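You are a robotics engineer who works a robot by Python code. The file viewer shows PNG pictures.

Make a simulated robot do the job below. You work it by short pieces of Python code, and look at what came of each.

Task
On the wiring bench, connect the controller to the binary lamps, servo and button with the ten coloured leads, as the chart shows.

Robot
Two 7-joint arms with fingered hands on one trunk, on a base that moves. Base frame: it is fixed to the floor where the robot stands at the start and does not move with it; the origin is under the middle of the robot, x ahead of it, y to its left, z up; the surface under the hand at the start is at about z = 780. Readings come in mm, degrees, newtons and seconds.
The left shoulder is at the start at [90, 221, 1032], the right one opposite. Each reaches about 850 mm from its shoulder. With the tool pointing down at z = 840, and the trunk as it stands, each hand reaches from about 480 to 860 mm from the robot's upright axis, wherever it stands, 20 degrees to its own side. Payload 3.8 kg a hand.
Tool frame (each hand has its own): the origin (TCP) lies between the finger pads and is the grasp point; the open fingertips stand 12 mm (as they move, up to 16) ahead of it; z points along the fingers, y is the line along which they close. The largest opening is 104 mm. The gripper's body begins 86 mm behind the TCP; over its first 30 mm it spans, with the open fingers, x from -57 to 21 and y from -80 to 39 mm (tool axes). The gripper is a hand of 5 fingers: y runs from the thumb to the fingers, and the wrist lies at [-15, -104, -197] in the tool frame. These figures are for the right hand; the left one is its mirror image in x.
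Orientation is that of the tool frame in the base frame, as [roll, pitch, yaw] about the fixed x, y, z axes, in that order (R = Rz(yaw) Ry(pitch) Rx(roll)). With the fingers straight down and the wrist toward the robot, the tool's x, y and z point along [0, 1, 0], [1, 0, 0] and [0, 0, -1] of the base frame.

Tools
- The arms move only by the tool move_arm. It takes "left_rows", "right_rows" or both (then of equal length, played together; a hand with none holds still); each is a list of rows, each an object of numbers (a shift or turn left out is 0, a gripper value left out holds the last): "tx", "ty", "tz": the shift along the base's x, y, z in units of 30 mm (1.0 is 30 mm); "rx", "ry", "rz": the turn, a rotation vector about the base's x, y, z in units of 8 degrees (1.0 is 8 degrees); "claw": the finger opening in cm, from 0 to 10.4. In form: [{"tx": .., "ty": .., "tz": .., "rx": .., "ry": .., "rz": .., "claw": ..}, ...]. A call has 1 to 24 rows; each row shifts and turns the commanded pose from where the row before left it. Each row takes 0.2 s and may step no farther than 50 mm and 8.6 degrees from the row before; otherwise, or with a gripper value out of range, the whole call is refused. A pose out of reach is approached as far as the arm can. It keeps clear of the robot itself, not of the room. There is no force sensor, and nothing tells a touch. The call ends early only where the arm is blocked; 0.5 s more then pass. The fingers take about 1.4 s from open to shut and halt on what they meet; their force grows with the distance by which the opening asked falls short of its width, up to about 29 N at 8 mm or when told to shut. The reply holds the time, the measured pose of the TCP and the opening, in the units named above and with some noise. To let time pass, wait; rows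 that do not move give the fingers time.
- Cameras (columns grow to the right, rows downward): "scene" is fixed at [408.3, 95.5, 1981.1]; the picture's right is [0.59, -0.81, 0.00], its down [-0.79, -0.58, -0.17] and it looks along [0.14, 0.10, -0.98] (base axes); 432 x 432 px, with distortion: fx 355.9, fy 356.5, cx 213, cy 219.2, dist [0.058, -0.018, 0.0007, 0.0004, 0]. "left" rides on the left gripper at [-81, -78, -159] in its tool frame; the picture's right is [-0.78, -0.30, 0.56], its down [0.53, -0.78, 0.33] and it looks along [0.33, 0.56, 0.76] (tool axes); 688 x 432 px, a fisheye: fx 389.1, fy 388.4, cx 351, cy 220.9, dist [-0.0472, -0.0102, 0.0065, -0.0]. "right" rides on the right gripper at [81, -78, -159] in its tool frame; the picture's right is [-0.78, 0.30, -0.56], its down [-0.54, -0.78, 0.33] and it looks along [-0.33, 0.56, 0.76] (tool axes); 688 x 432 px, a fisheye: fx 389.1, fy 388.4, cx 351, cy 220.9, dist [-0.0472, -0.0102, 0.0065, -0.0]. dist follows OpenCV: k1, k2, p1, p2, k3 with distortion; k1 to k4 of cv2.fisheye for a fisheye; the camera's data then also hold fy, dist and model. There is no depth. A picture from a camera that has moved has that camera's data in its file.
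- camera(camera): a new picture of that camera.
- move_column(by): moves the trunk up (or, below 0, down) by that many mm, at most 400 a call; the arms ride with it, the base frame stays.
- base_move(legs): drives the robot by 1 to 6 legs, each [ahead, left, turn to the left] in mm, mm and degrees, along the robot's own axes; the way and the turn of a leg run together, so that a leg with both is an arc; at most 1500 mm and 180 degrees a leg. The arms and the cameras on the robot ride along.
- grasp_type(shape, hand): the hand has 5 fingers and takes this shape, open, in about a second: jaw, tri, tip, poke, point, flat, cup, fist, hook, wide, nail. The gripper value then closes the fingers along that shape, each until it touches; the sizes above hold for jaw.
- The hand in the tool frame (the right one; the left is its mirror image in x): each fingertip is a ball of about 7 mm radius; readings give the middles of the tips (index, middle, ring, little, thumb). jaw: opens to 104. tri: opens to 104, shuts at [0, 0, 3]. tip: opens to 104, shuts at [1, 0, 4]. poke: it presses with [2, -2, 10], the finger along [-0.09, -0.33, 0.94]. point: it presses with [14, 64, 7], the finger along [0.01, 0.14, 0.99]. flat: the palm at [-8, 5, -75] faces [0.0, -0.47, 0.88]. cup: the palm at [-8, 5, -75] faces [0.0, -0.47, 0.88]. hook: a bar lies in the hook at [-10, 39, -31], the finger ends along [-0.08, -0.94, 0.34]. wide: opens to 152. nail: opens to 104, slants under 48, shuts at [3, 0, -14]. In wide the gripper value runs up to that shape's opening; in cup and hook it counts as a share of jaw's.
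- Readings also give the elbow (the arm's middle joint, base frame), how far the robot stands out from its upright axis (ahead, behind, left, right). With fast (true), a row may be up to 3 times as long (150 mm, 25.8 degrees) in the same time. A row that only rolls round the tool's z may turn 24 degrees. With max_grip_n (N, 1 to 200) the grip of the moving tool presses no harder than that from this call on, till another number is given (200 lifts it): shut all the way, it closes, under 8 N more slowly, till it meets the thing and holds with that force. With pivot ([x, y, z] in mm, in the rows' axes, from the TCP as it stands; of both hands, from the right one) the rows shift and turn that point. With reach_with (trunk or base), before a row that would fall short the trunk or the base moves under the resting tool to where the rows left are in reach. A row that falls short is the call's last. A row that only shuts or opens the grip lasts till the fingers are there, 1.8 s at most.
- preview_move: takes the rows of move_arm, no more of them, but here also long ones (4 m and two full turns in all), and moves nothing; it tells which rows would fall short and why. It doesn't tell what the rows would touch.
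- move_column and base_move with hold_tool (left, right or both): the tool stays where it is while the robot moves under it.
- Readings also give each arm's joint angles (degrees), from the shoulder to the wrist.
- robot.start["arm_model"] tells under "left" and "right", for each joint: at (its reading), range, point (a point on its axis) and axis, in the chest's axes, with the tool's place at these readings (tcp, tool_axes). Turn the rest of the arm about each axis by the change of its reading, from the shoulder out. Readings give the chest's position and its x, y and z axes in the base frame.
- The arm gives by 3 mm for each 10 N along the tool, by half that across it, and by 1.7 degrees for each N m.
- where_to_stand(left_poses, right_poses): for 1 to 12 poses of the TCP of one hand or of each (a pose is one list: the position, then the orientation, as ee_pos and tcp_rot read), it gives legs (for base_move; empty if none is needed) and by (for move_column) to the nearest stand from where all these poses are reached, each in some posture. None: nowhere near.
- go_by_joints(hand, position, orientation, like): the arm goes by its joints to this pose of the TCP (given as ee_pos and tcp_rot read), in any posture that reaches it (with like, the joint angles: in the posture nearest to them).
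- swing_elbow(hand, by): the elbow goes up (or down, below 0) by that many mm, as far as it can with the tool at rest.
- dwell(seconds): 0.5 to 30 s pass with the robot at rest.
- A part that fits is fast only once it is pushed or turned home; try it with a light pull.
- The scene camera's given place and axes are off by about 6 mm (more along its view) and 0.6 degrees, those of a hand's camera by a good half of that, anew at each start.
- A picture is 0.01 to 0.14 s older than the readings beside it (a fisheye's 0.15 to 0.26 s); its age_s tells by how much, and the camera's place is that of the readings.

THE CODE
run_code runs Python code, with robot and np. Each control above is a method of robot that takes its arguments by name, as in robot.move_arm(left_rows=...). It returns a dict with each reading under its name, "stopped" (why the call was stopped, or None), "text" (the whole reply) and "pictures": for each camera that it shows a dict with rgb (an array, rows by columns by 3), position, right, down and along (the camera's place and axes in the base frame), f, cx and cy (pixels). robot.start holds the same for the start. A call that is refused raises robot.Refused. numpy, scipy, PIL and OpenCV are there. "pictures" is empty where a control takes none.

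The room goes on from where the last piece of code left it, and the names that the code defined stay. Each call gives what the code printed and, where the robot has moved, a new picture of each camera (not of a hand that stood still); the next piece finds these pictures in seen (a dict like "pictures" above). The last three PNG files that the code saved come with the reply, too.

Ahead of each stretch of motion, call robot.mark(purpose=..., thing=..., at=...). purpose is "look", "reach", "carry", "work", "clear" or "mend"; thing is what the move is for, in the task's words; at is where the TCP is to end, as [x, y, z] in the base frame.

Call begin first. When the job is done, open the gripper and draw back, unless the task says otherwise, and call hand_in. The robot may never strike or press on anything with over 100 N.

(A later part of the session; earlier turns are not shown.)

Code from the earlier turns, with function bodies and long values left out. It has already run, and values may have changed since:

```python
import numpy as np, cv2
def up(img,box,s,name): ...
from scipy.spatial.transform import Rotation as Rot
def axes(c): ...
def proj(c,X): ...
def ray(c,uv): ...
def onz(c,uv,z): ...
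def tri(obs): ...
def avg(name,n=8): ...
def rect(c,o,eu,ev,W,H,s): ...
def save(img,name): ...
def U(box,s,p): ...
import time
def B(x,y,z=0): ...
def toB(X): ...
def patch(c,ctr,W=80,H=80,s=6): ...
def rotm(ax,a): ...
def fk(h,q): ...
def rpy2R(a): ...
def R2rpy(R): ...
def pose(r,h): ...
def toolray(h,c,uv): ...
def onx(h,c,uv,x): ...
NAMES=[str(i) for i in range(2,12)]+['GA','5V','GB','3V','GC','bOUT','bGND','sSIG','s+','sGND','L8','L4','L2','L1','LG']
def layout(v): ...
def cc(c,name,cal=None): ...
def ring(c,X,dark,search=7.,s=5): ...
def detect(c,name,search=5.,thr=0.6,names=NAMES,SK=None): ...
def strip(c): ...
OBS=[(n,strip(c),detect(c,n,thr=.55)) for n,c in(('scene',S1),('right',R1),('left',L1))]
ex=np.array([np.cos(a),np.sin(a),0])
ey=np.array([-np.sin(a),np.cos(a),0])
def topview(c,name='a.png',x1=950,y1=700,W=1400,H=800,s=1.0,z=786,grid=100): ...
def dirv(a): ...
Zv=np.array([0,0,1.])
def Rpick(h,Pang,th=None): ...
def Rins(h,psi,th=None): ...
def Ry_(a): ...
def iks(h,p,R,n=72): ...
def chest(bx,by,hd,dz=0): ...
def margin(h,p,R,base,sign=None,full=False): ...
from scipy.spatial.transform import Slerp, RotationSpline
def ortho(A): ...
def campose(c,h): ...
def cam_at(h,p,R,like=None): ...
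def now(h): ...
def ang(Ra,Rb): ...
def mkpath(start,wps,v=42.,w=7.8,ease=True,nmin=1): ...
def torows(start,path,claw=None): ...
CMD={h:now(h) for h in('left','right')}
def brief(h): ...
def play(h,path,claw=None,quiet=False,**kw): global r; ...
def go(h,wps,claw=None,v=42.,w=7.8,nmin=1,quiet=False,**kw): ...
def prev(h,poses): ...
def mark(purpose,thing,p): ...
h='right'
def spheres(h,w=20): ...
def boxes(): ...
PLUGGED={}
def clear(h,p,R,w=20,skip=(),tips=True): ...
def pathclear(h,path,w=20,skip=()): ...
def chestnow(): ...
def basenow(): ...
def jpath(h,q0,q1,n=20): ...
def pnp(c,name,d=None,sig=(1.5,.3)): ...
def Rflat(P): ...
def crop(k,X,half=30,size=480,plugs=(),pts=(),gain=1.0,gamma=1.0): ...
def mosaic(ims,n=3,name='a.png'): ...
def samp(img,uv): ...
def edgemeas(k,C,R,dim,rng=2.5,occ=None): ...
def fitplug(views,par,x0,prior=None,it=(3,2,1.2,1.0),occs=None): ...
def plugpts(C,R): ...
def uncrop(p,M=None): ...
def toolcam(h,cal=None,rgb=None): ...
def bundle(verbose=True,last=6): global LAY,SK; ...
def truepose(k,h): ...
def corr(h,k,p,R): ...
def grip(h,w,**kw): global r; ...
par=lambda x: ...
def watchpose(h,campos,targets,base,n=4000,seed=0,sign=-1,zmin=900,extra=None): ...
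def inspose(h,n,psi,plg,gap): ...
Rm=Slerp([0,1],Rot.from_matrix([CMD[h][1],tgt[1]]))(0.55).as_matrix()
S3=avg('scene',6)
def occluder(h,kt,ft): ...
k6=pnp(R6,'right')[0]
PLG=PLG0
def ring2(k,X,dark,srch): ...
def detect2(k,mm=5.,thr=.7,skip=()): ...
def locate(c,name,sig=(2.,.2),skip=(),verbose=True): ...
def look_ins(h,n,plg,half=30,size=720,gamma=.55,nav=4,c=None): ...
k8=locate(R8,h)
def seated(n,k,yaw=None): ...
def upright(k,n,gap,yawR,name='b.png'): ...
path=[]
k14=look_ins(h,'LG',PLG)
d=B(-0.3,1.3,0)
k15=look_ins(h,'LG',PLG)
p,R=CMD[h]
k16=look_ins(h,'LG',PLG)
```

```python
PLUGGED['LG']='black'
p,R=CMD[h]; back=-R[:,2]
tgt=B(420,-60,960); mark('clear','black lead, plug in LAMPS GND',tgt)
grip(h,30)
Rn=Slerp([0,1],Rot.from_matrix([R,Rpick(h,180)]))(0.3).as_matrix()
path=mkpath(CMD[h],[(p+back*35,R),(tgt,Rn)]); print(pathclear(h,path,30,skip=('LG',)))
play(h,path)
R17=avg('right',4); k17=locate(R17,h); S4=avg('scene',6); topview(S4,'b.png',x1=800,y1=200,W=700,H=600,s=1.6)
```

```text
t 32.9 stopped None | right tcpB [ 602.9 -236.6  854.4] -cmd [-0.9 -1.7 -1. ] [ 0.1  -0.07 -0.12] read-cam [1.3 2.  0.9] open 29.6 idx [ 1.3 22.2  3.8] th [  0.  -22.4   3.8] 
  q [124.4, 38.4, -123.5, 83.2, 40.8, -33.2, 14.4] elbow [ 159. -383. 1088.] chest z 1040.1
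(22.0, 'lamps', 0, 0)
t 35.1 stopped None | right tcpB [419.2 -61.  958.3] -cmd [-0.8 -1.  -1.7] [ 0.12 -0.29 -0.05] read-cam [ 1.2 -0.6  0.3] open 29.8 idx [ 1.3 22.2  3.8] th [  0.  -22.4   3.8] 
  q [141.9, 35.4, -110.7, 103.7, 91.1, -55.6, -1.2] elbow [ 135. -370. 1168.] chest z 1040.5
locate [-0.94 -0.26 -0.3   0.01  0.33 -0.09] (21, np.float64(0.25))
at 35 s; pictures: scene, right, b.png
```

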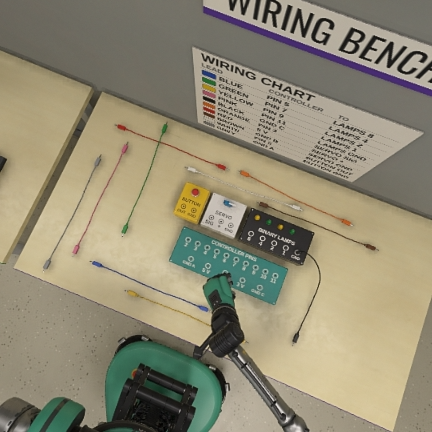

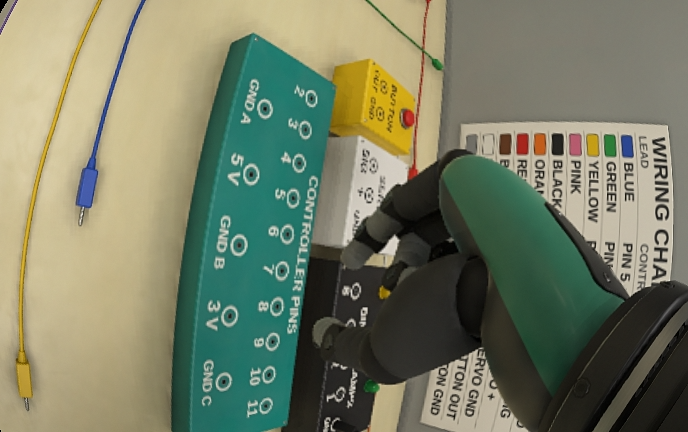

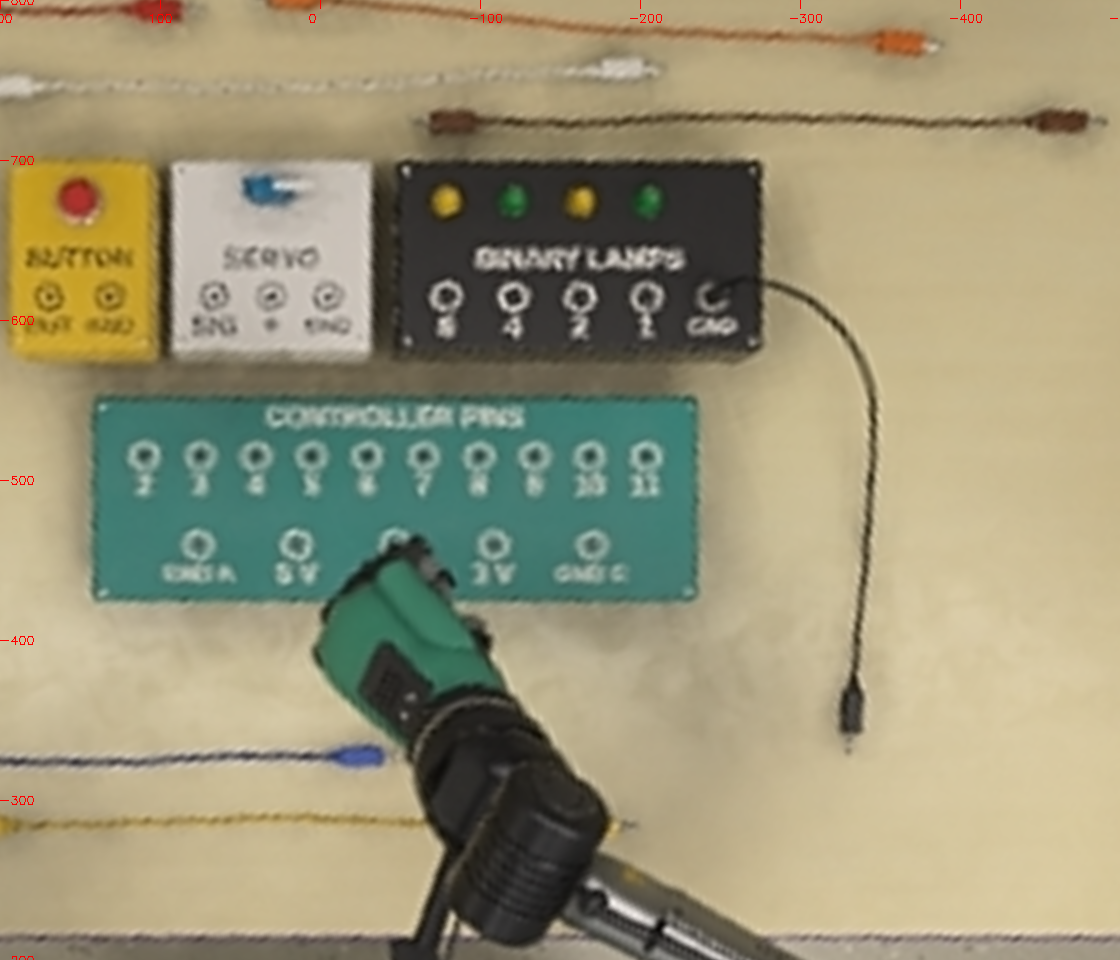

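```python
OBS.append(('right',strip(R17),locate.d))
import mujoco
NS=16; CL=333.; SEG=CL/NS
COL=dict(black=(20,20,20),pink=(255,90,160),yellow=(230,190,0),green=(0,160,40),blue=(30,60,230),brown=(120,60,20),red=(220,20,20),orange=(255,120,0),grey=(120,120,130),white=(255,255,255))
RB=np.array([ex,ey,Zv])  # base -> bench
def qof(R): x=Rot.from_matrix(R).as_quat(); return np.r_[x[3],x[:3]]
def fs(a): return ' '.join('%g'%x for x in a)
class Toy:
    "my own toy model of the leads, bench frame; A is the plug at which a lead starts"
    def __init__(s,leads,EI=1e-4,mu=.6,mp=.006,lam=.016,h='right'):
        s.names=list(leads); k=EI/(SEG/1000); body=''; eq=''; ex_=''
        for n,(x,y,P) in leads.items():
            plug=lambda o,sg:f'<geom type="box" size=".014 .006 .006" pos="{o} 0 0" mass="{mp}" contype="2" conaffinity="1"/><geom type="capsule" size=".002" fromto="{o+sg*.014} 0 0 {o+sg*.026} 0 0" mass=".0005" contype="0" conaffinity="0"/><geom type="capsule" size=".003" fromto="{o-sg*.014} 0 0 {o-sg*.022} 0 0" mass=".0003" contype="2" conaffinity="1"/>'
            b=f'<body name="{n}A" pos="{x/1000} {y/1000} {.7861+.004*(n=="green")}" euler="0 0 {P}"><freejoint/>'+plug(0,1)
            for i in range(NS):
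                kk=k*(2 if i==0 else 1)
                b+=f'<body name="{n}{i}" pos="{-.024 if i==0 else -SEG/1000} 0 0"><joint type="ball" stiffness="{kk}" damping="{kk*.05}" armature="2e-7"/><geom type="capsule" size=".0018" fromto="0 0 0 {-SEG/1000} 0 0" mass="{lam*SEG/1000}" contype="4" conaffinity="13"/>'
            b+=f'<body name="{n}B" pos="{-SEG/1000-.024} 0 0" euler="0 0 180"><joint type="ball" pos="-.024 0 0" stiffness="{2*k}" damping="{k*.1}" armature="2e-7"/>'+plug(0,1)+'</body>'*(NS+2); body+=b
            for e in'AB':
                body+=f'<body name="m{n}{e}" mocap="true"/>'; eq+=f'<weld name="{n}{e}" body1="m{n}{e}" body2="{n}{e}" relpose="0 0 0 1 0 0 0" active="false" solref=".004 1" solimp=".99 .999 .001" torquescale=".03"/>'
        bx=''
        for n,(lo,hi) in boxes().items():
            lo=np.array(lo)/1000;hi=np.array(hi)/1000; bx+=f'<geom type="box" pos="{fs((lo+hi)/2)}" size="{fs((hi-lo)/2)}" contype="1" conaffinity="6"/>'
        for hh in('right','left'):
            body+=f'<body name="h{hh}" mocap="true" pos="0 0 2">'+''.join(f'<geom type="sphere" pos="{fs(x[:3]/1000)}" size="{x[3]/1000}" contype="8" conaffinity="4" friction=".3"/>' for x in spheres(hh,14))+'</body>'
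        s.m=mujoco.MjModel.from_xml_string(f'<mujoco><option timestep=".001" integrator="implicitfast" cone="elliptic"/><default><geom friction="{mu}" solref=".004 1"/></default><worldbody>{bx}{body}</worldbody><equality>{eq}</equality></mujoco>'); s.d=mujoco.MjData(s.m); s.held=None; s.hp=None; mujoco.mj_forward(s.m,s.d)
    def setm(s,name,p,R): i=s.m.body(name).mocapid[0]; s.d.mocap_pos[i]=p/1000; s.d.mocap_quat[i]=qof(R)
    def plug(s,n): b=s.d.body(n); return RB.T@b.xpos*1000,RB.T@b.xmat.reshape(3,3)
    def put(s,h,p,R):
        s.hp=(h,p,R); s.setm('h'+h,RB@p,RB@R)
        if s.held: s.setm('m'+s.held[0],RB@(p+R@s.held[1]),RB@R@s.held[2])
    def grab(s,n,h,p,R):
        C,Rp=s.plug(n); s.held=(n,R.T@(C-p),R.T@Rp); s.put(h,p,R); s.d.eq_active[s.m.equality(n).id]=1
    def leave(s): s.held=None
    def wait(s,t): mujoco.mj_step(s.m,s.d,int(t*1000))
    def run(s,path,dt=.2):
        for p,R in path:
            h,p0,R0=s.hp; w=Rot.from_matrix(R@R0.T).as_rotvec(); n=int(dt*250)
            for i in range(1,n+1): s.put(h,p0+(p-p0)*i/n,Rot.from_rotvec(w*i/n).as_matrix()@R0); mujoco.mj_step(s.m,s.d,4)
    def go(s,wps,**k): s.run(mkpath(s.hp[1:],wps,**k))
    def curve(s,n):
        a=s.d.body(n+'A'); b=s.d.body(n+'B'); P=[a.xpos+a.xmat.reshape(3,3)[:,0]*.014]+[s.d.body(f'{n}{i}').xpos for i in range(NS)]+[b.xpos-b.xmat.reshape(3,3)[:,0]*.024,b.xpos+b.xmat.reshape(3,3)[:,0]*.014]
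        return np.array(P)@RB*1000
    def save(s): import copy; return (copy.copy(s.d),s.held,s.hp)
    def load(s,st): import copy; s.d=copy.copy(st[0]); s.held=st[1]; s.hp=st[2]
def pinang(Rp): a=toB(Rp[:,0]); return np.degrees(np.arctan2(a[1],a[0]))%360
def drawon(k,curves,box,s):
    x0,y0,x1,y1=box; im=cv2.resize(k['rgb'][y0:y1,x0:x1],None,fx=s,fy=s,interpolation=cv2.INTER_CUBIC)
    for P,col in curves: cv2.polylines(im,[(((proj(k,P)-[x0,y0]+.5)*s-.5)*16).astype(np.int32)],False,col,1,cv2.LINE_AA,4)
    return im
ins=inspose('right','LG',140,PLG,22); pk=truepose(k6,'right'); c8=[];c17=[]; t0=time.time()
cols=[(255,0,0),(0,200,0),(0,0,255),(255,0,255)]
for EI,col in zip((2e-5,5e-5,1.2e-4,3e-4),cols):
    T=Toy({'black':(367.4,84.2,87.5)},EI=EI); T.wait(.3); T.grab('blackA','right',*pk)
    T.go([(pk[0]+Zv*50,pk[1])],v=12); T.go([(B(470,-100,935),Rm),(ins[0]+Zv*25,ins[1]),ins]); T.wait(.6); c8.append((T.curve('black'),col))
    T.go([(ins[0]-Zv*36,ins[1])],v=7); T.leave(); T.go([(ins[0]-Zv*36-ins[1][:,2]*80,ins[1])]); T.wait(1); c17.append((T.curve('black'),col))
    C_,R_=T.plug('blackB'); print(EI,toB(C_).round(0),pinang(R_).round(0),'top',T.curve('black')[:,2].max().round(0),round(time.time()-t0,1))
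save(np.hstack([drawon(cc(S3,'scene'),c8,(260,230,340,360),7),drawon(cc(S4,'scene'),c17,(260,230,340,360),7)]),'a.png')
save(drawon(k8,c8,(250,200,600,432),3),'b.png')
```

```text
2e-05 [ 353. -286.  786.] 266.0 top 891.0 6.3
5e-05 [ 337. -285.  786.] 241.0 top 906.0 13.5
0.00012 [ 332. -300.  786.] 158.0 top 881.0 20.0
0.0003 [ 316. -360.  787.] 168.0 top 877.0 25.2
at 35 s; pictures: a.png, b.png
```

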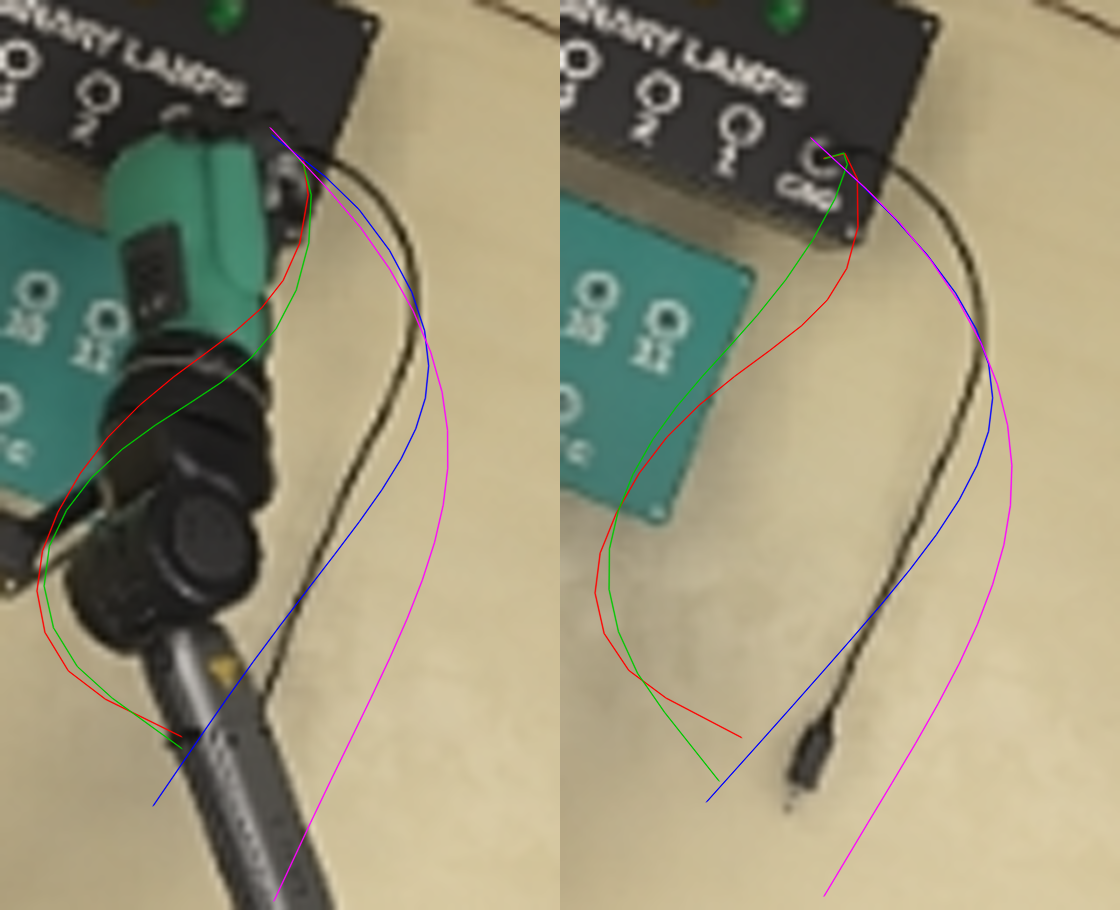

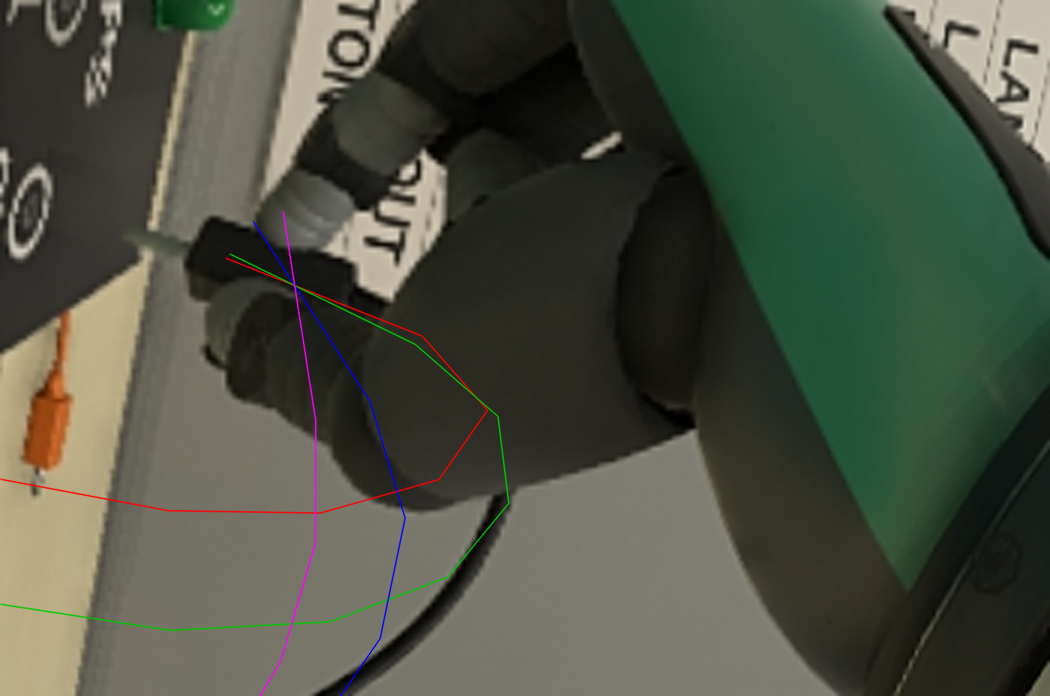

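```python
_init=Toy.__init__
def _init2(s,*a,**k):
    _init(s,*a,**k); s.m.eq_data[:,10]=3.0; s.m.eq_solimp[:,:2]=[.999,.9999]
Toy.__init__=_init2
c8=[];c17=[]; t0=time.time()
for EI,col in zip((6e-5,1e-4,1.6e-4,2.6e-4),cols):
    T=Toy({'black':(367.4,84.2,87.5)},EI=EI); T.wait(.3); T.grab('blackA','right',*pk)
    T.go([(pk[0]+Zv*50,pk[1])],v=12); T.go([(B(470,-100,935),Rm),(ins[0]+Zv*25,ins[1]),ins]); T.wait(.6); c8.append((T.curve('black'),col))
    T.go([(ins[0]-Zv*36,ins[1])],v=7); T.leave(); T.go([(ins[0]-Zv*36-ins[1][:,2]*80,ins[1])]); T.wait(1); c17.append((T.curve('black'),col))
    C_,R_=T.plug('blackB'); print(EI,toB(C_).round(0),pinang(R_).round(0),'top',T.curve('black')[:,2].max().round(0),T.plug('blackA')[1][:,0].round(2),round(time.time()-t0,1))
save(np.hstack([drawon(cc(S3,'scene'),c8,(260,230,340,360),6),drawon(cc(S4,'scene'),c17,(260,230,340,360),6)]),'a.png')
save(drawon(k8,c8,(250,200,600,432),2),'b.png')
```

```text
6e-05 [ 355. -296.  786.] 180.0 top 902.0 [-0.01 -0.02 -1.  ] 6.2
0.0001 [ 353. -306.  786.] 178.0 top 909.0 [-0.01 -0.02 -1.  ] 12.1
0.00016 [ 349. -307.  786.] 172.0 top 918.0 [-0.01 -0.02 -1.  ] 17.4
0.00026 [ 354. -313.  794.] 181.0 top 939.0 [-0.01 -0.02 -1.  ] 21.6
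at 35 s; pictures: a.png, b.png
```

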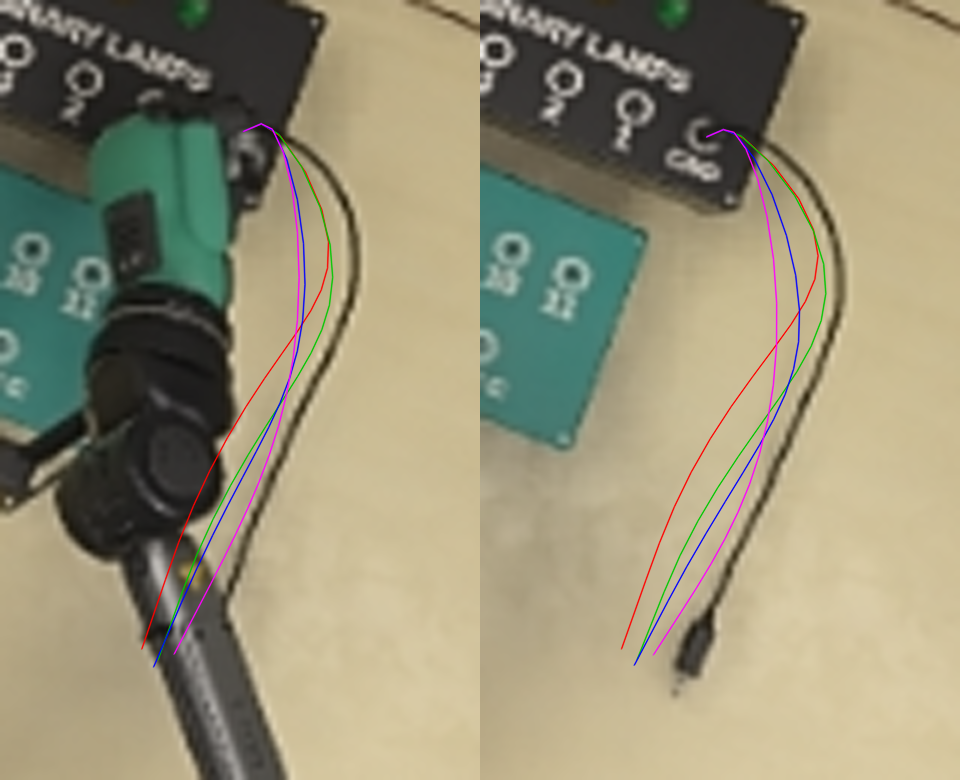

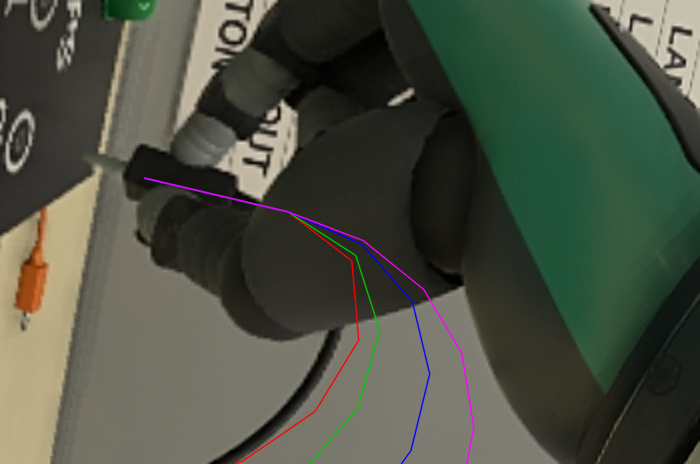

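```python
NS=14; CL=349.; SEG=CL/NS; J0=.016
def _init3(s,leads,EI=1e-4,mu=.6,mp=.006,lam=.016,k0=1.,kt=None):
    s.names=list(leads); k=EI/(SEG/1000); body=''; eq=''
    for n,(x,y,P) in leads.items():
        plug=f'<geom type="box" size=".014 .006 .006" mass="{mp}" contype="2" conaffinity="7"/><geom type="capsule" size=".002" fromto=".014 0 0 .026 0 0" mass=".0005" contype="0" conaffinity="0"/>'
        b=f'<body name="{n}A" pos="{x/1000} {y/1000} {.7861+.004*(n=="green")}" euler="0 0 {P}"><freejoint/>'+plug
        for i in range(NS):
            kk=k*(k0 if i==0 else 1)
            b+=f'<body name="{n}{i}" pos="{-J0 if i==0 else -SEG/1000} 0 0"><joint type="ball" stiffness="{kk}" damping="{kk*.05}" armature="2e-7"/><geom type="capsule" size=".0018" fromto="0 0 0 {-SEG/1000} 0 0" mass="{lam*SEG/1000}" contype="4" conaffinity="13"/>'
        b+=f'<body name="{n}B" pos="{-SEG/1000-J0} 0 0" euler="0 0 180"><joint type="ball" pos="{-J0} 0 0" stiffness="{k0*k}" damping="{k*.05}" armature="2e-7"/>'+plug+'</body>'*(NS+2); body+=b
        for e in'AB':
            body+=f'<body name="m{n}{e}" mocap="true"/>'; eq+=f'<weld name="{n}{e}" body1="m{n}{e}" body2="{n}{e}" relpose="0 0 0 1 0 0 0" active="false" solref=".004 1" solimp=".999 .9999 .001" torquescale="3"/>'
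    bx=''
    for n,(lo,hi) in boxes().items():
        lo=np.array(lo)/1000;hi=np.array(hi)/1000; bx+=f'<geom type="box" pos="{fs((lo+hi)/2)}" size="{fs((hi-lo)/2)}" contype="1" conaffinity="6"/>'
    for hh in('right','left'):
        body+=f'<body name="h{hh}" mocap="true" pos="0 0 2">'+''.join(f'<geom type="sphere" pos="{fs(x[:3]/1000)}" size="{x[3]/1000}" contype="8" conaffinity="0" friction=".3"/>' for x in spheres(hh,14))+'</body>'
    s.m=mujoco.MjModel.from_xml_string(f'<mujoco><option timestep=".001" integrator="implicitfast"/><default><geom friction="{mu}" solref=".004 1"/></default><worldbody>{bx}{body}</worldbody><equality>{eq}</equality></mujoco>'); s.d=mujoco.MjData(s.m); s.held=None; s.hp=None; mujoco.mj_forward(s.m,s.d)
Toy.__init__=_init3
def _curve(s,n):
    a=s.d.body(n+'A'); b=s.d.body(n+'B'); P=[a.xpos+a.xmat.reshape(3,3)[:,0]*.014]+[s.d.body(f'{n}{i}').xpos for i in range(NS)]+[b.xpos-b.xmat.reshape(3,3)[:,0]*J0,b.xpos+b.xmat.reshape(3,3)[:,0]*.014]
    return np.array(P)@RB*1000
Toy.curve=_curve
c8=[];c17=[]; t0=time.time()
for (EI,k0),col in zip(((8e-5,1),(1.2e-4,1),(1.2e-4,.6),(1.8e-4,.6)),cols):
    T=Toy({'black':(367.4,84.2,87.5)},EI=EI,k0=k0); T.wait(.3); T.grab('blackA','right',*pk)
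    T.go([(pk[0]+Zv*50,pk[1])],v=12); T.go([(B(470,-100,935),Rm),(ins[0]+Zv*25,ins[1]),ins]); T.wait(.6); c8.append((T.curve('black'),col))
    T.go([(ins[0]-Zv*36,ins[1])],v=7); T.leave(); T.go([(ins[0]-Zv*36-ins[1][:,2]*80,ins[1])]); T.wait(1); c17.append((T.curve('black'),col))
    C_,R_=T.plug('blackB'); print(EI,toB(C_).round(0),pinang(R_).round(0),'top',T.curve('black')[:,2].max().round(0),round(time.time()-t0,1))
save(np.hstack([drawon(cc(S3,'scene'),c8,(260,230,340,360),5),drawon(cc(S4,'scene'),c17,(260,230,340,360),5),cv2.resize(drawon(k8,c8,(280,230,500,432),3),(708,650))]),'a.png')
```

```text
8e-05 [ 337. -290.  786.] 183.0 top 888.0 4.2
0.00012 [ 334. -302.  786.] 172.0 top 893.0 8.2
0.00012 [ 328. -300.  786.] 176.0 top 882.0 12.3
0.00018 [ 316. -316.  786.] 175.0 top 892.0 16.1
at 35 s; pictures: a.png
```

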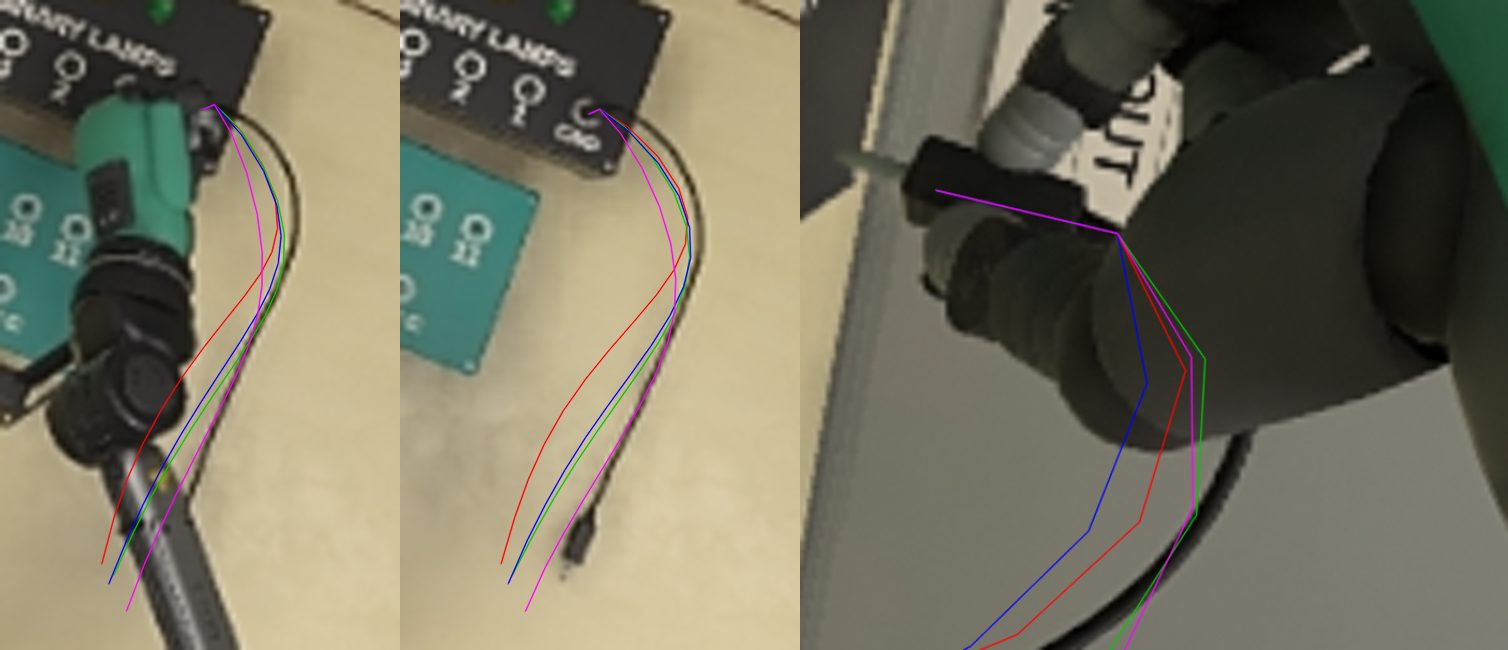

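```python
NS=14; CL=339.; SEG=CL/NS; J0=.021
TOY=dict(EI=1.1e-4,k0=1.1)
GRIPB=3.5  # pinch this far behind the body's middle
def pickpose(h,C,P,dz=3.3,th=None):
    R=Rpick(h,P,th); s=1 if h=='right' else -1
    return C-dirv(P)*GRIPB+Zv*dz-R@np.array([0.7*s,-0.5,2.6]),R
def mid(Ra,Rb,t): return Slerp([0,1],Rot.from_matrix([Ra,Rb]))(t).as_matrix()
def toyins(T,h,n,psi,gap): return inspose(h,n,psi,T.held[1:],gap)
def toyfinish(T,h,n,psi):
    T.go([toyins(T,h,n,psi,-14)],v=12); T.wait(.2); T.leave(); p,R=T.hp[1:]; T.go([(p-R[:,2]*35,R),(p-R[:,2]*60+Zv*80,R)]); T.wait(.5)
def tdraw(Ts,name='a.png',x1=880,y1=620,W=1100,H=680,s=.65):
    ims=[]
    for T in Ts:
        im=np.full((int(H*s)+200,int(W*s),3),235,np.uint8); P=lambda b:((np.c_[(y1-b[:,1])*s,(x1-b[:,0])*s])*16).astype(np.int32); Q=lambda b:((np.c_[(y1-b[:,1])*s,H*s+195-(b[:,2]-780)*s])*16).astype(np.int32)
        for n,(lo,hi) in boxes().items():
            if n in('ctrl','lamps','servo','btn'):
                for F in(P,Q): a=F(np.array([lo[:2]+(780,),hi],float))//16; cv2.rectangle(im,tuple(int(v) for v in a[0]),tuple(int(v) for v in a[1]),(160,160,160),1)
        for n in NAMES: cv2.circle(im,tuple(int(v) for v in P(toB(SK[n][None]))[0]),48,(90,90,90),1,cv2.LINE_AA,4)
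        for n,cv in T:
            for F in(P,Q): cv2.polylines(im,[F(toB(cv))],False,COL[n] if n!='white' else (0,200,200),1,cv2.LINE_AA,4)
        ims.append(im)
    mosaic(ims,2,name)
def snap(T): return [(n,T.curve(n)) for n in T.names]
def tail(T,n): C,R=T.plug(n); return toB(C).round(0),pinang(R).round(0),round(R[2,0],2)
h='right'; out=[]
for var,(land,zl) in enumerate((((330,-170),1050),((300,-120),1080))):
    T=Toy({'pink':(345,439,180)},**TOY); T.wait(.2); pk=pickpose(h,B(345,439,786),180); T.grab('pinkA',h,*pk); tr=[]
    i1=toyins(T,h,'L1',140,22)
    T.go([(pk[0]+B(10,0,60),pk[1]),(B(400,420,1130),mid(pk[1],i1[1],.4)),(B(330,100,1130),mid(pk[1],i1[1],.7)),(B(*land,zl),mid(pk[1],i1[1],.9))]); tr+=snap(T)
    T.go([(B(480,-190,960),i1[1]),i1]); T.wait(.5); tr+=snap(T); toyfinish(T,h,'L1',140); tr+=snap(T); print(tail(T,'pinkB'))
    C,Rp=T.plug('pinkB'); pk=pickpose(h,C,pinang(Rp)); T.go([(pk[0]+Zv*80,pk[1]),pk]); T.grab('pinkB',h,*pk); i2=toyins(T,h,'11',140,22)
    T.go([(pk[0]+Zv*60,pk[1]),(i2[0]+B(-60,0,50),mid(pk[1],i2[1],.8)),i2]); t2=snap(T); toyfinish(T,h,'11',140); t2+=snap(T); out+=[tr,t2]
tdraw(out)
```

```text
(array([371., -75., 791.]), np.float64(175.0), np.float64(-0.41))
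(array([411., -53., 794.]), np.float64(159.0), np.float64(-1.0))
at 35 s; pictures: a.png
```

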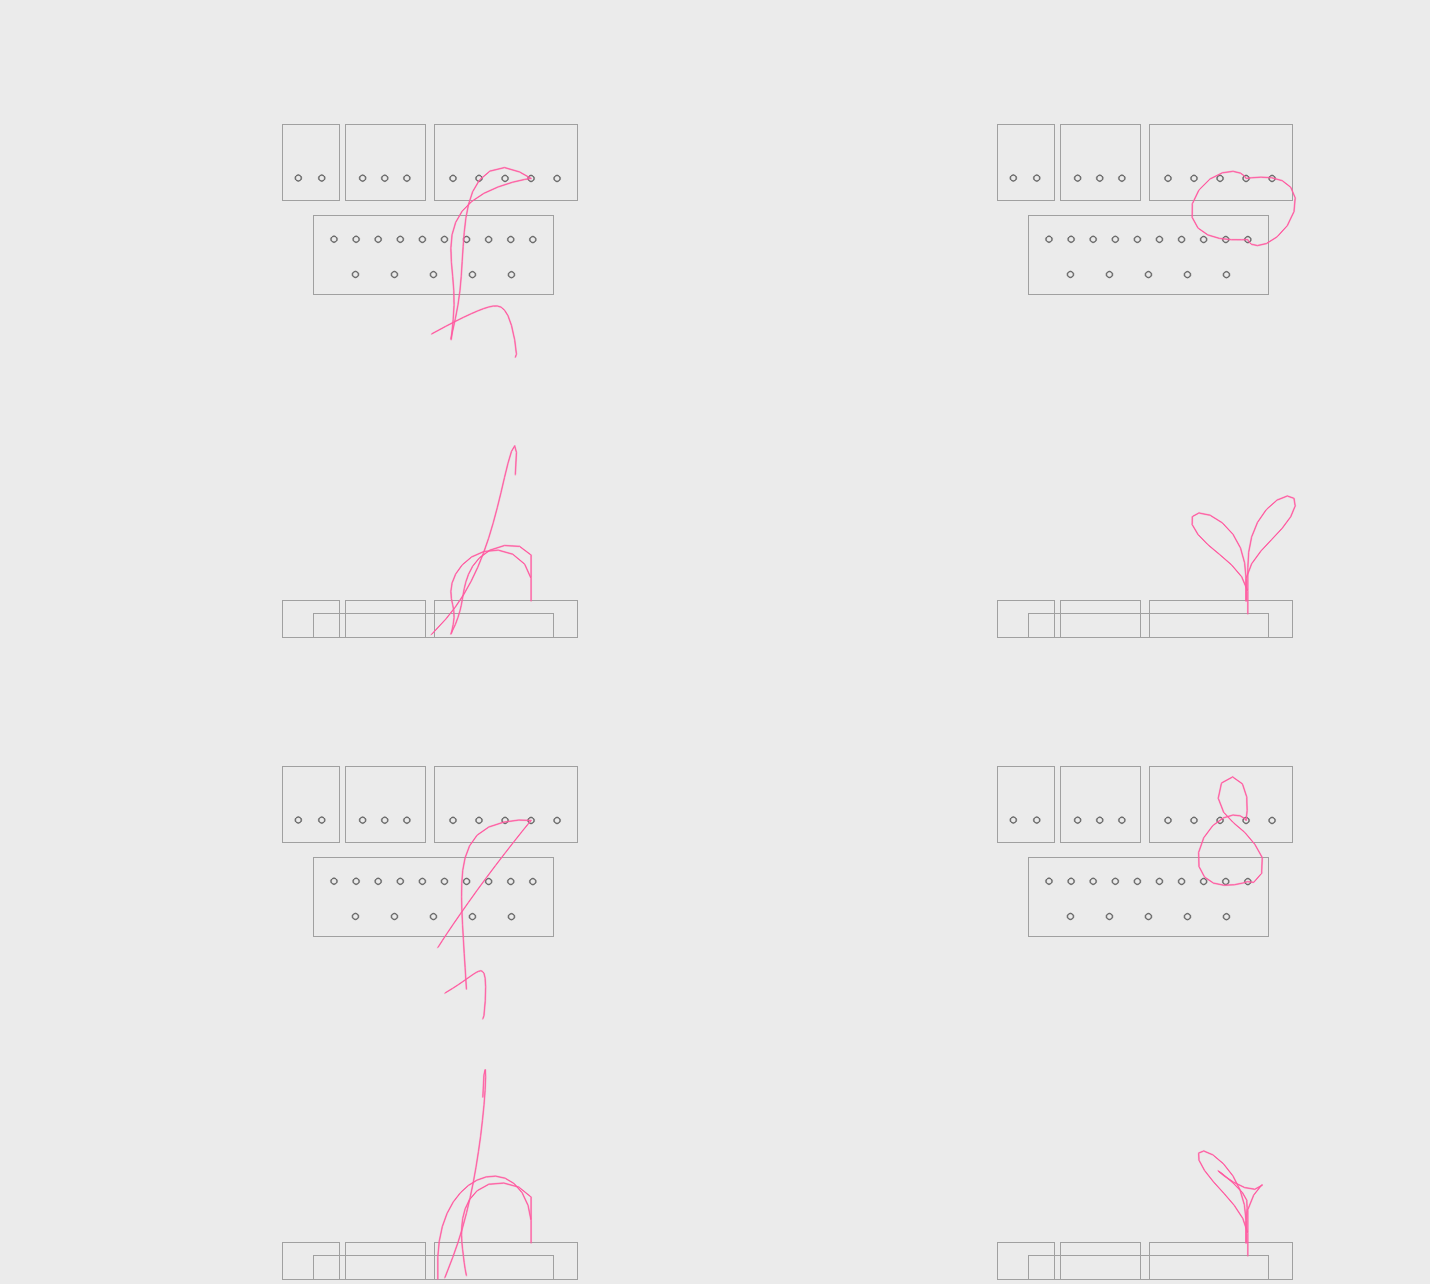

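```python
def pinkpath(pk,i1,v):
    if v==0: return [(pk[0]+B(10,0,60),pk[1]),(B(470,420,1130),mid(pk[1],i1[1],.35)),(B(450,170,1160),mid(pk[1],i1[1],.6)),(B(440,0,1110),mid(pk[1],i1[1],.8)),(B(540,-130,970),i1[1]),i1]
    if v==1: return [(pk[0]+B(10,0,60),pk[1]),(B(470,420,1130),mid(pk[1],i1[1],.35)),(B(430,150,1160),mid(pk[1],i1[1],.6)),(B(420,-10,1080),mid(pk[1],i1[1],.8)),(B(520,-110,940),i1[1]),i1]
out=[]
for v in(0,1):
  for kw in(dict(EI=1.1e-4,k0=1.1),dict(EI=1.1e-4,k0=1.1,mp=.003)):
    T=Toy({'pink':(345,439,180)},**kw); T.wait(.2); pk=pickpose(h,B(345,439,786),180); T.grab('pinkA',h,*pk); tr=[]
    i1=toyins(T,h,'L1',135,22); path=mkpath(pk,pinkpath(pk,i1,v))
    for i in range(0,len(path),5): T.run(path[i:i+5]); tr+=snap(T)
    T.wait(.5); toyfinish(T,h,'L1',135); tr+=snap(T); print(len(path),tail(T,'pinkB'),min(margin(h,p,R,(-170,200,0),-1) for p,R in path)); out.append(tr)
tdraw(out)
```

```text
29 (array([516.,  14., 822.]), np.float64(132.0), np.float64(-0.0)) -99
29 (array([554., -42., 794.]), np.float64(91.0), np.float64(-0.71)) -99
29 (array([410., -50., 786.]), np.float64(87.0), np.float64(-0.0)) -99
29 (array([565., -44., 786.]), np.float64(94.0), np.float64(-0.0)) -99
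at 35 s; pictures: a.png
```

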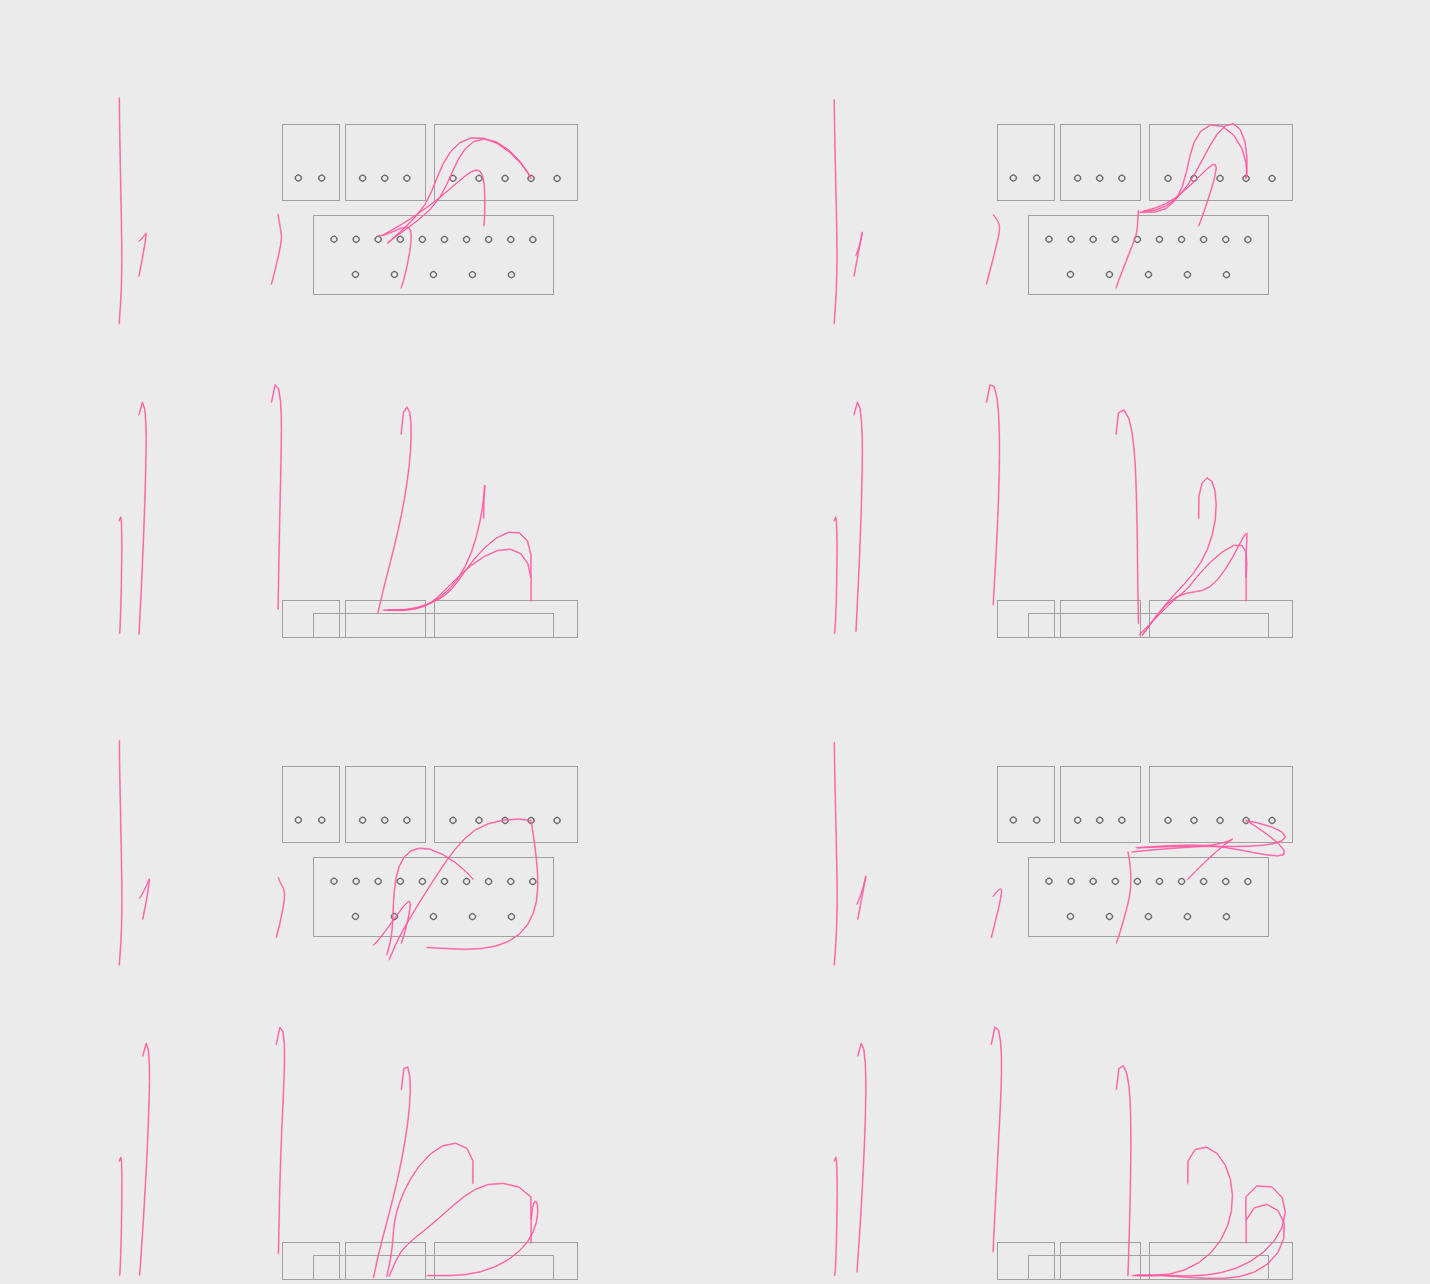

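```python
def PK(x,y,P,z=786): return pickpose(h,B(x,y,z),P)
def IN(n,psi): return SK[n]+Zv*18,Rins(h,psi)
tasks={'pink':PK(345,439,180),'11':IN('11',140),'ptail':PK(275,-260,190),'L1':IN('L1',115),'yel':PK(284,211,90),'9':IN('9',140),'ytail':PK(285,-175,195),'grn':PK(466,322,183),'blue':PK(326,358,90),'L8':IN('L8',115),'5':IN('5',140),'btail':PK(300,-30,190),'blk':PK(358,-332,177),'GC':IN('GC',170)}
res=[]
for x0 in(-200,-160,-120,-80):
  for y0 in(150,200,250,300,350):
    for hd in(-15,0,15):
        ms=[int(margin(h,*t,(x0,y0,hd),-1)) for t in tasks.values()]; res.append((min(ms[:-2]),(x0,y0,hd),ms))
print(list(tasks))
for x in sorted(res,key=lambda x:-x[0])[:8]: print(x)
hl='left'; b=(-170,0,0)
print('left',[int(margin(hl,*pickpose(hl,B(x,y,786),P),b,-1)) for x,y,P in((345,439,180),(466,322,183),(266,504,180))],[[int(margin(hl,SK[n]+Zv*18,Rins(hl,ps),b,-1)) for ps in(140,160,180,200)] for n in('11','7','GA')])
```

```text
['pink', '11', 'ptail', 'L1', 'yel', '9', 'ytail', 'grn', 'blue', 'L8', '5', 'btail', 'blk', 'GC']
(-11, (-80, 300, 0), [31, 37, 3, 53, -11, 28, 12, 18, 4, 44, 17, 18, -99, 41])
(-12, (-80, 150, 15), [27, 12, 18, 31, -12, 7, 22, 30, 14, 30, 6, 29, 5, 13])
(-13, (-120, 250, 15), [43, 31, 8, 47, -13, 23, 14, 23, 4, 40, 13, 21, -99, 35])
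(-13, (-120, 300, 15), [42, 39, 0, 53, -13, 29, 10, 23, 0, 42, 15, 18, -99, 44])
(-16, (-80, 350, 15), [44, 40, -8, 50, -16, 29, 11, 28, -11, 36, 12, 18, -99, 42])
(-17, (-80, 200, 15), [38, 17, 15, 33, -17, 10, 19, 31, 6, 29, 5, 26, -99, 20])
(-19, (-80, 300, 15), [46, 32, 6, 43, -19, 22, 14, 29, -6, 32, 8, 21, -99, 38])
(-20, (-80, 250, 15), [47, 24, 12, 37, -20, 15, 17, 30, 0, 30, 5, 23, -99, 29])
left [-99, -99, -99] [[21, 27, 23, 14], [42, 50, 48, 41], [47, 42, 32, 28]]
at 35 s; pictures: none, as the robot has not moved
```

```python
def search(tasks,xs,ys,hds,top=5):
    res=[]
    for x0 in xs:
      for y0 in ys:
        for hd in hds:
            ms=[int(margin(hh,p,R,(x0,y0,hd),-1)) for hh,(p,R) in tasks.values()]; res.append((min(ms),(x0,y0,hd),ms))
    print(list(tasks))
    for x in sorted(res,key=lambda x:-x[0])[:top]: print(x)
tl={'Lpink':('left',pickpose('left',B(345,439,786),180)),'L11':('left',(SK['11']+Zv*18,Rins('left',170)))}
tr={k:('right',tasks[k]) for k in('ptail','L1','yel','9','ytail','blk','GC')}
search({**tl,**tr},(-190,-160,-130,-100),(-50,0,50,100),(-10,0,10))
search({k:('right',tasks[k]) for k in('pink','11','ptail','L1')},(-190,-160,-130,-100,-70),(50,100,150,200,250),(0,15,25))
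search({k:('right',tasks[k]) for k in('11','ptail','L1','yel','9','ytail','blk','GC')},(-190,-160,-130),(-50,0,50,100),(-10,0,10))
```

```text
['Lpink', 'L11', 'ptail', 'L1', 'yel', '9', 'ytail', 'blk', 'GC']
(11, (-100, 50, 0), [11, 23, 20, 42, 15, 21, 24, 12, 14])
(8, (-100, 0, -10), [8, 46, 22, 40, 22, 33, 23, 13, 21])
(7, (-130, 50, 0), [7, 20, 19, 46, 19, 28, 21, 8, 20])
(7, (-100, 50, -10), [14, 38, 18, 46, 23, 31, 20, 7, 22])
(7, (-100, 50, 10), [7, 7, 21, 39, 8, 13, 24, 14, 7])
['pink', '11', 'ptail', 'L1']
(16, (-160, 100, 25), [20, 19, 16, 42])
(16, (-130, 150, 25), [41, 18, 16, 36])
(16, (-100, 150, 15), [25, 16, 17, 35])
(15, (-130, 150, 15), [19, 21, 15, 43])
(15, (-70, 200, 15), [39, 16, 15, 31])
['11', 'ptail', 'L1', 'yel', '9', 'ytail', 'blk', 'GC']
(17, (-160, -50, 10), [27, 24, 40, 33, 31, 25, 17, 17])
(17, (-130, -50, 0), [29, 24, 41, 24, 34, 26, 17, 19])
(14, (-160, -50, 0), [36, 21, 41, 24, 41, 23, 14, 25])
(13, (-190, -50, 10), [34, 22, 44, 37, 38, 23, 13, 23])
(13, (-130, -50, -10), [39, 22, 27, 13, 43, 23, 13, 28])
at 35 s; pictures: none, as the robot has not moved
```

```python
bs=(-130,150,15); out=[]
def pinkpath(pk,i1,v):
    Ra=lambda t:mid(pk[1],i1[1],t)
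    if v==0: return [(pk[0]+B(5,0,50),pk[1]),(B(380,400,1110),Ra(.6)),(B(280,130,1130),Ra(.9)),(B(215,-200,1120),Ra(1)),(B(230,-250,1060),Ra(1)),(B(400,-220,950),Ra(1)),i1]
    if v==1: return [(pk[0]+B(5,0,50),pk[1]),(B(380,400,1110),Ra(.6)),(B(290,130,1130),Ra(.9)),(B(240,-230,1110),Ra(1)),(B(290,-260,1010),Ra(1)),(B(430,-220,920),Ra(1)),i1]
for v,kw in((0,dict(EI=1.1e-4,k0=1.1)),(1,dict(EI=1.1e-4,k0=1.1,mp=.0035))):
    T=Toy({'pink':(345,439,180)},**kw); T.wait(.2); pk=pickpose(h,B(345,439,786),180); T.grab('pinkA',h,*pk); tr=[]
    i1=toyins(T,h,'11',140,22); path=mkpath(pk,pinkpath(pk,i1,v))
    for i in range(0,len(path),5): T.run(path[i:i+5]); tr+=snap(T)
    T.wait(.5); toyfinish(T,h,'11',140); tr+=snap(T); print(len(path),tail(T,'pinkB'),[int(margin(h,p,R,bs,-1)) for p,R in path]); out.append(tr)
    C,Rp=T.plug('pinkB'); pk=pickpose(h,C,pinang(Rp)); T.go([(pk[0]+Zv*80,pk[1]),pk]); T.grab('pinkB',h,*pk); i2=toyins(T,h,'L1',120,22)
    path=mkpath(pk,[(pk[0]+Zv*50,pk[1]),(B(500,-120,930),mid(pk[1],i2[1],.7)),(i2[0]+Zv*15,i2[1]),i2]); t2=[]
    for i in range(0,len(path),6): T.run(path[i:i+6]); t2+=snap(T)
    toyfinish(T,h,'L1',120); t2+=snap(T); out.append(t2[-2:])
tdraw(out)
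```

```text
36 (array([ 324., -272.,  786.]), np.float64(164.0), np.float64(0.0)) [20, 21, 24, 26, 26, 25, 24, 23, 22, 24, 26, 23, 22, 18, 17, 12, 13, 8, 3, 0, -1, -2, -1, 0, 2, 1, 0, -3, -3, -2, 0, 2, 7, 12, 17, 19]
35 (array([ 316., -272.,  786.]), np.float64(159.0), np.float64(0.0)) [20, 22, 25, 26, 26, 25, 24, 23, 22, 25, 26, 22, 21, 18, 16, 13, 12, 7, 3, 0, 0, 0, 0, 2, 4, 2, 0, 0, 0, 0, 3, 7, 12, 17, 19]
at 35 s; pictures: a.png
```

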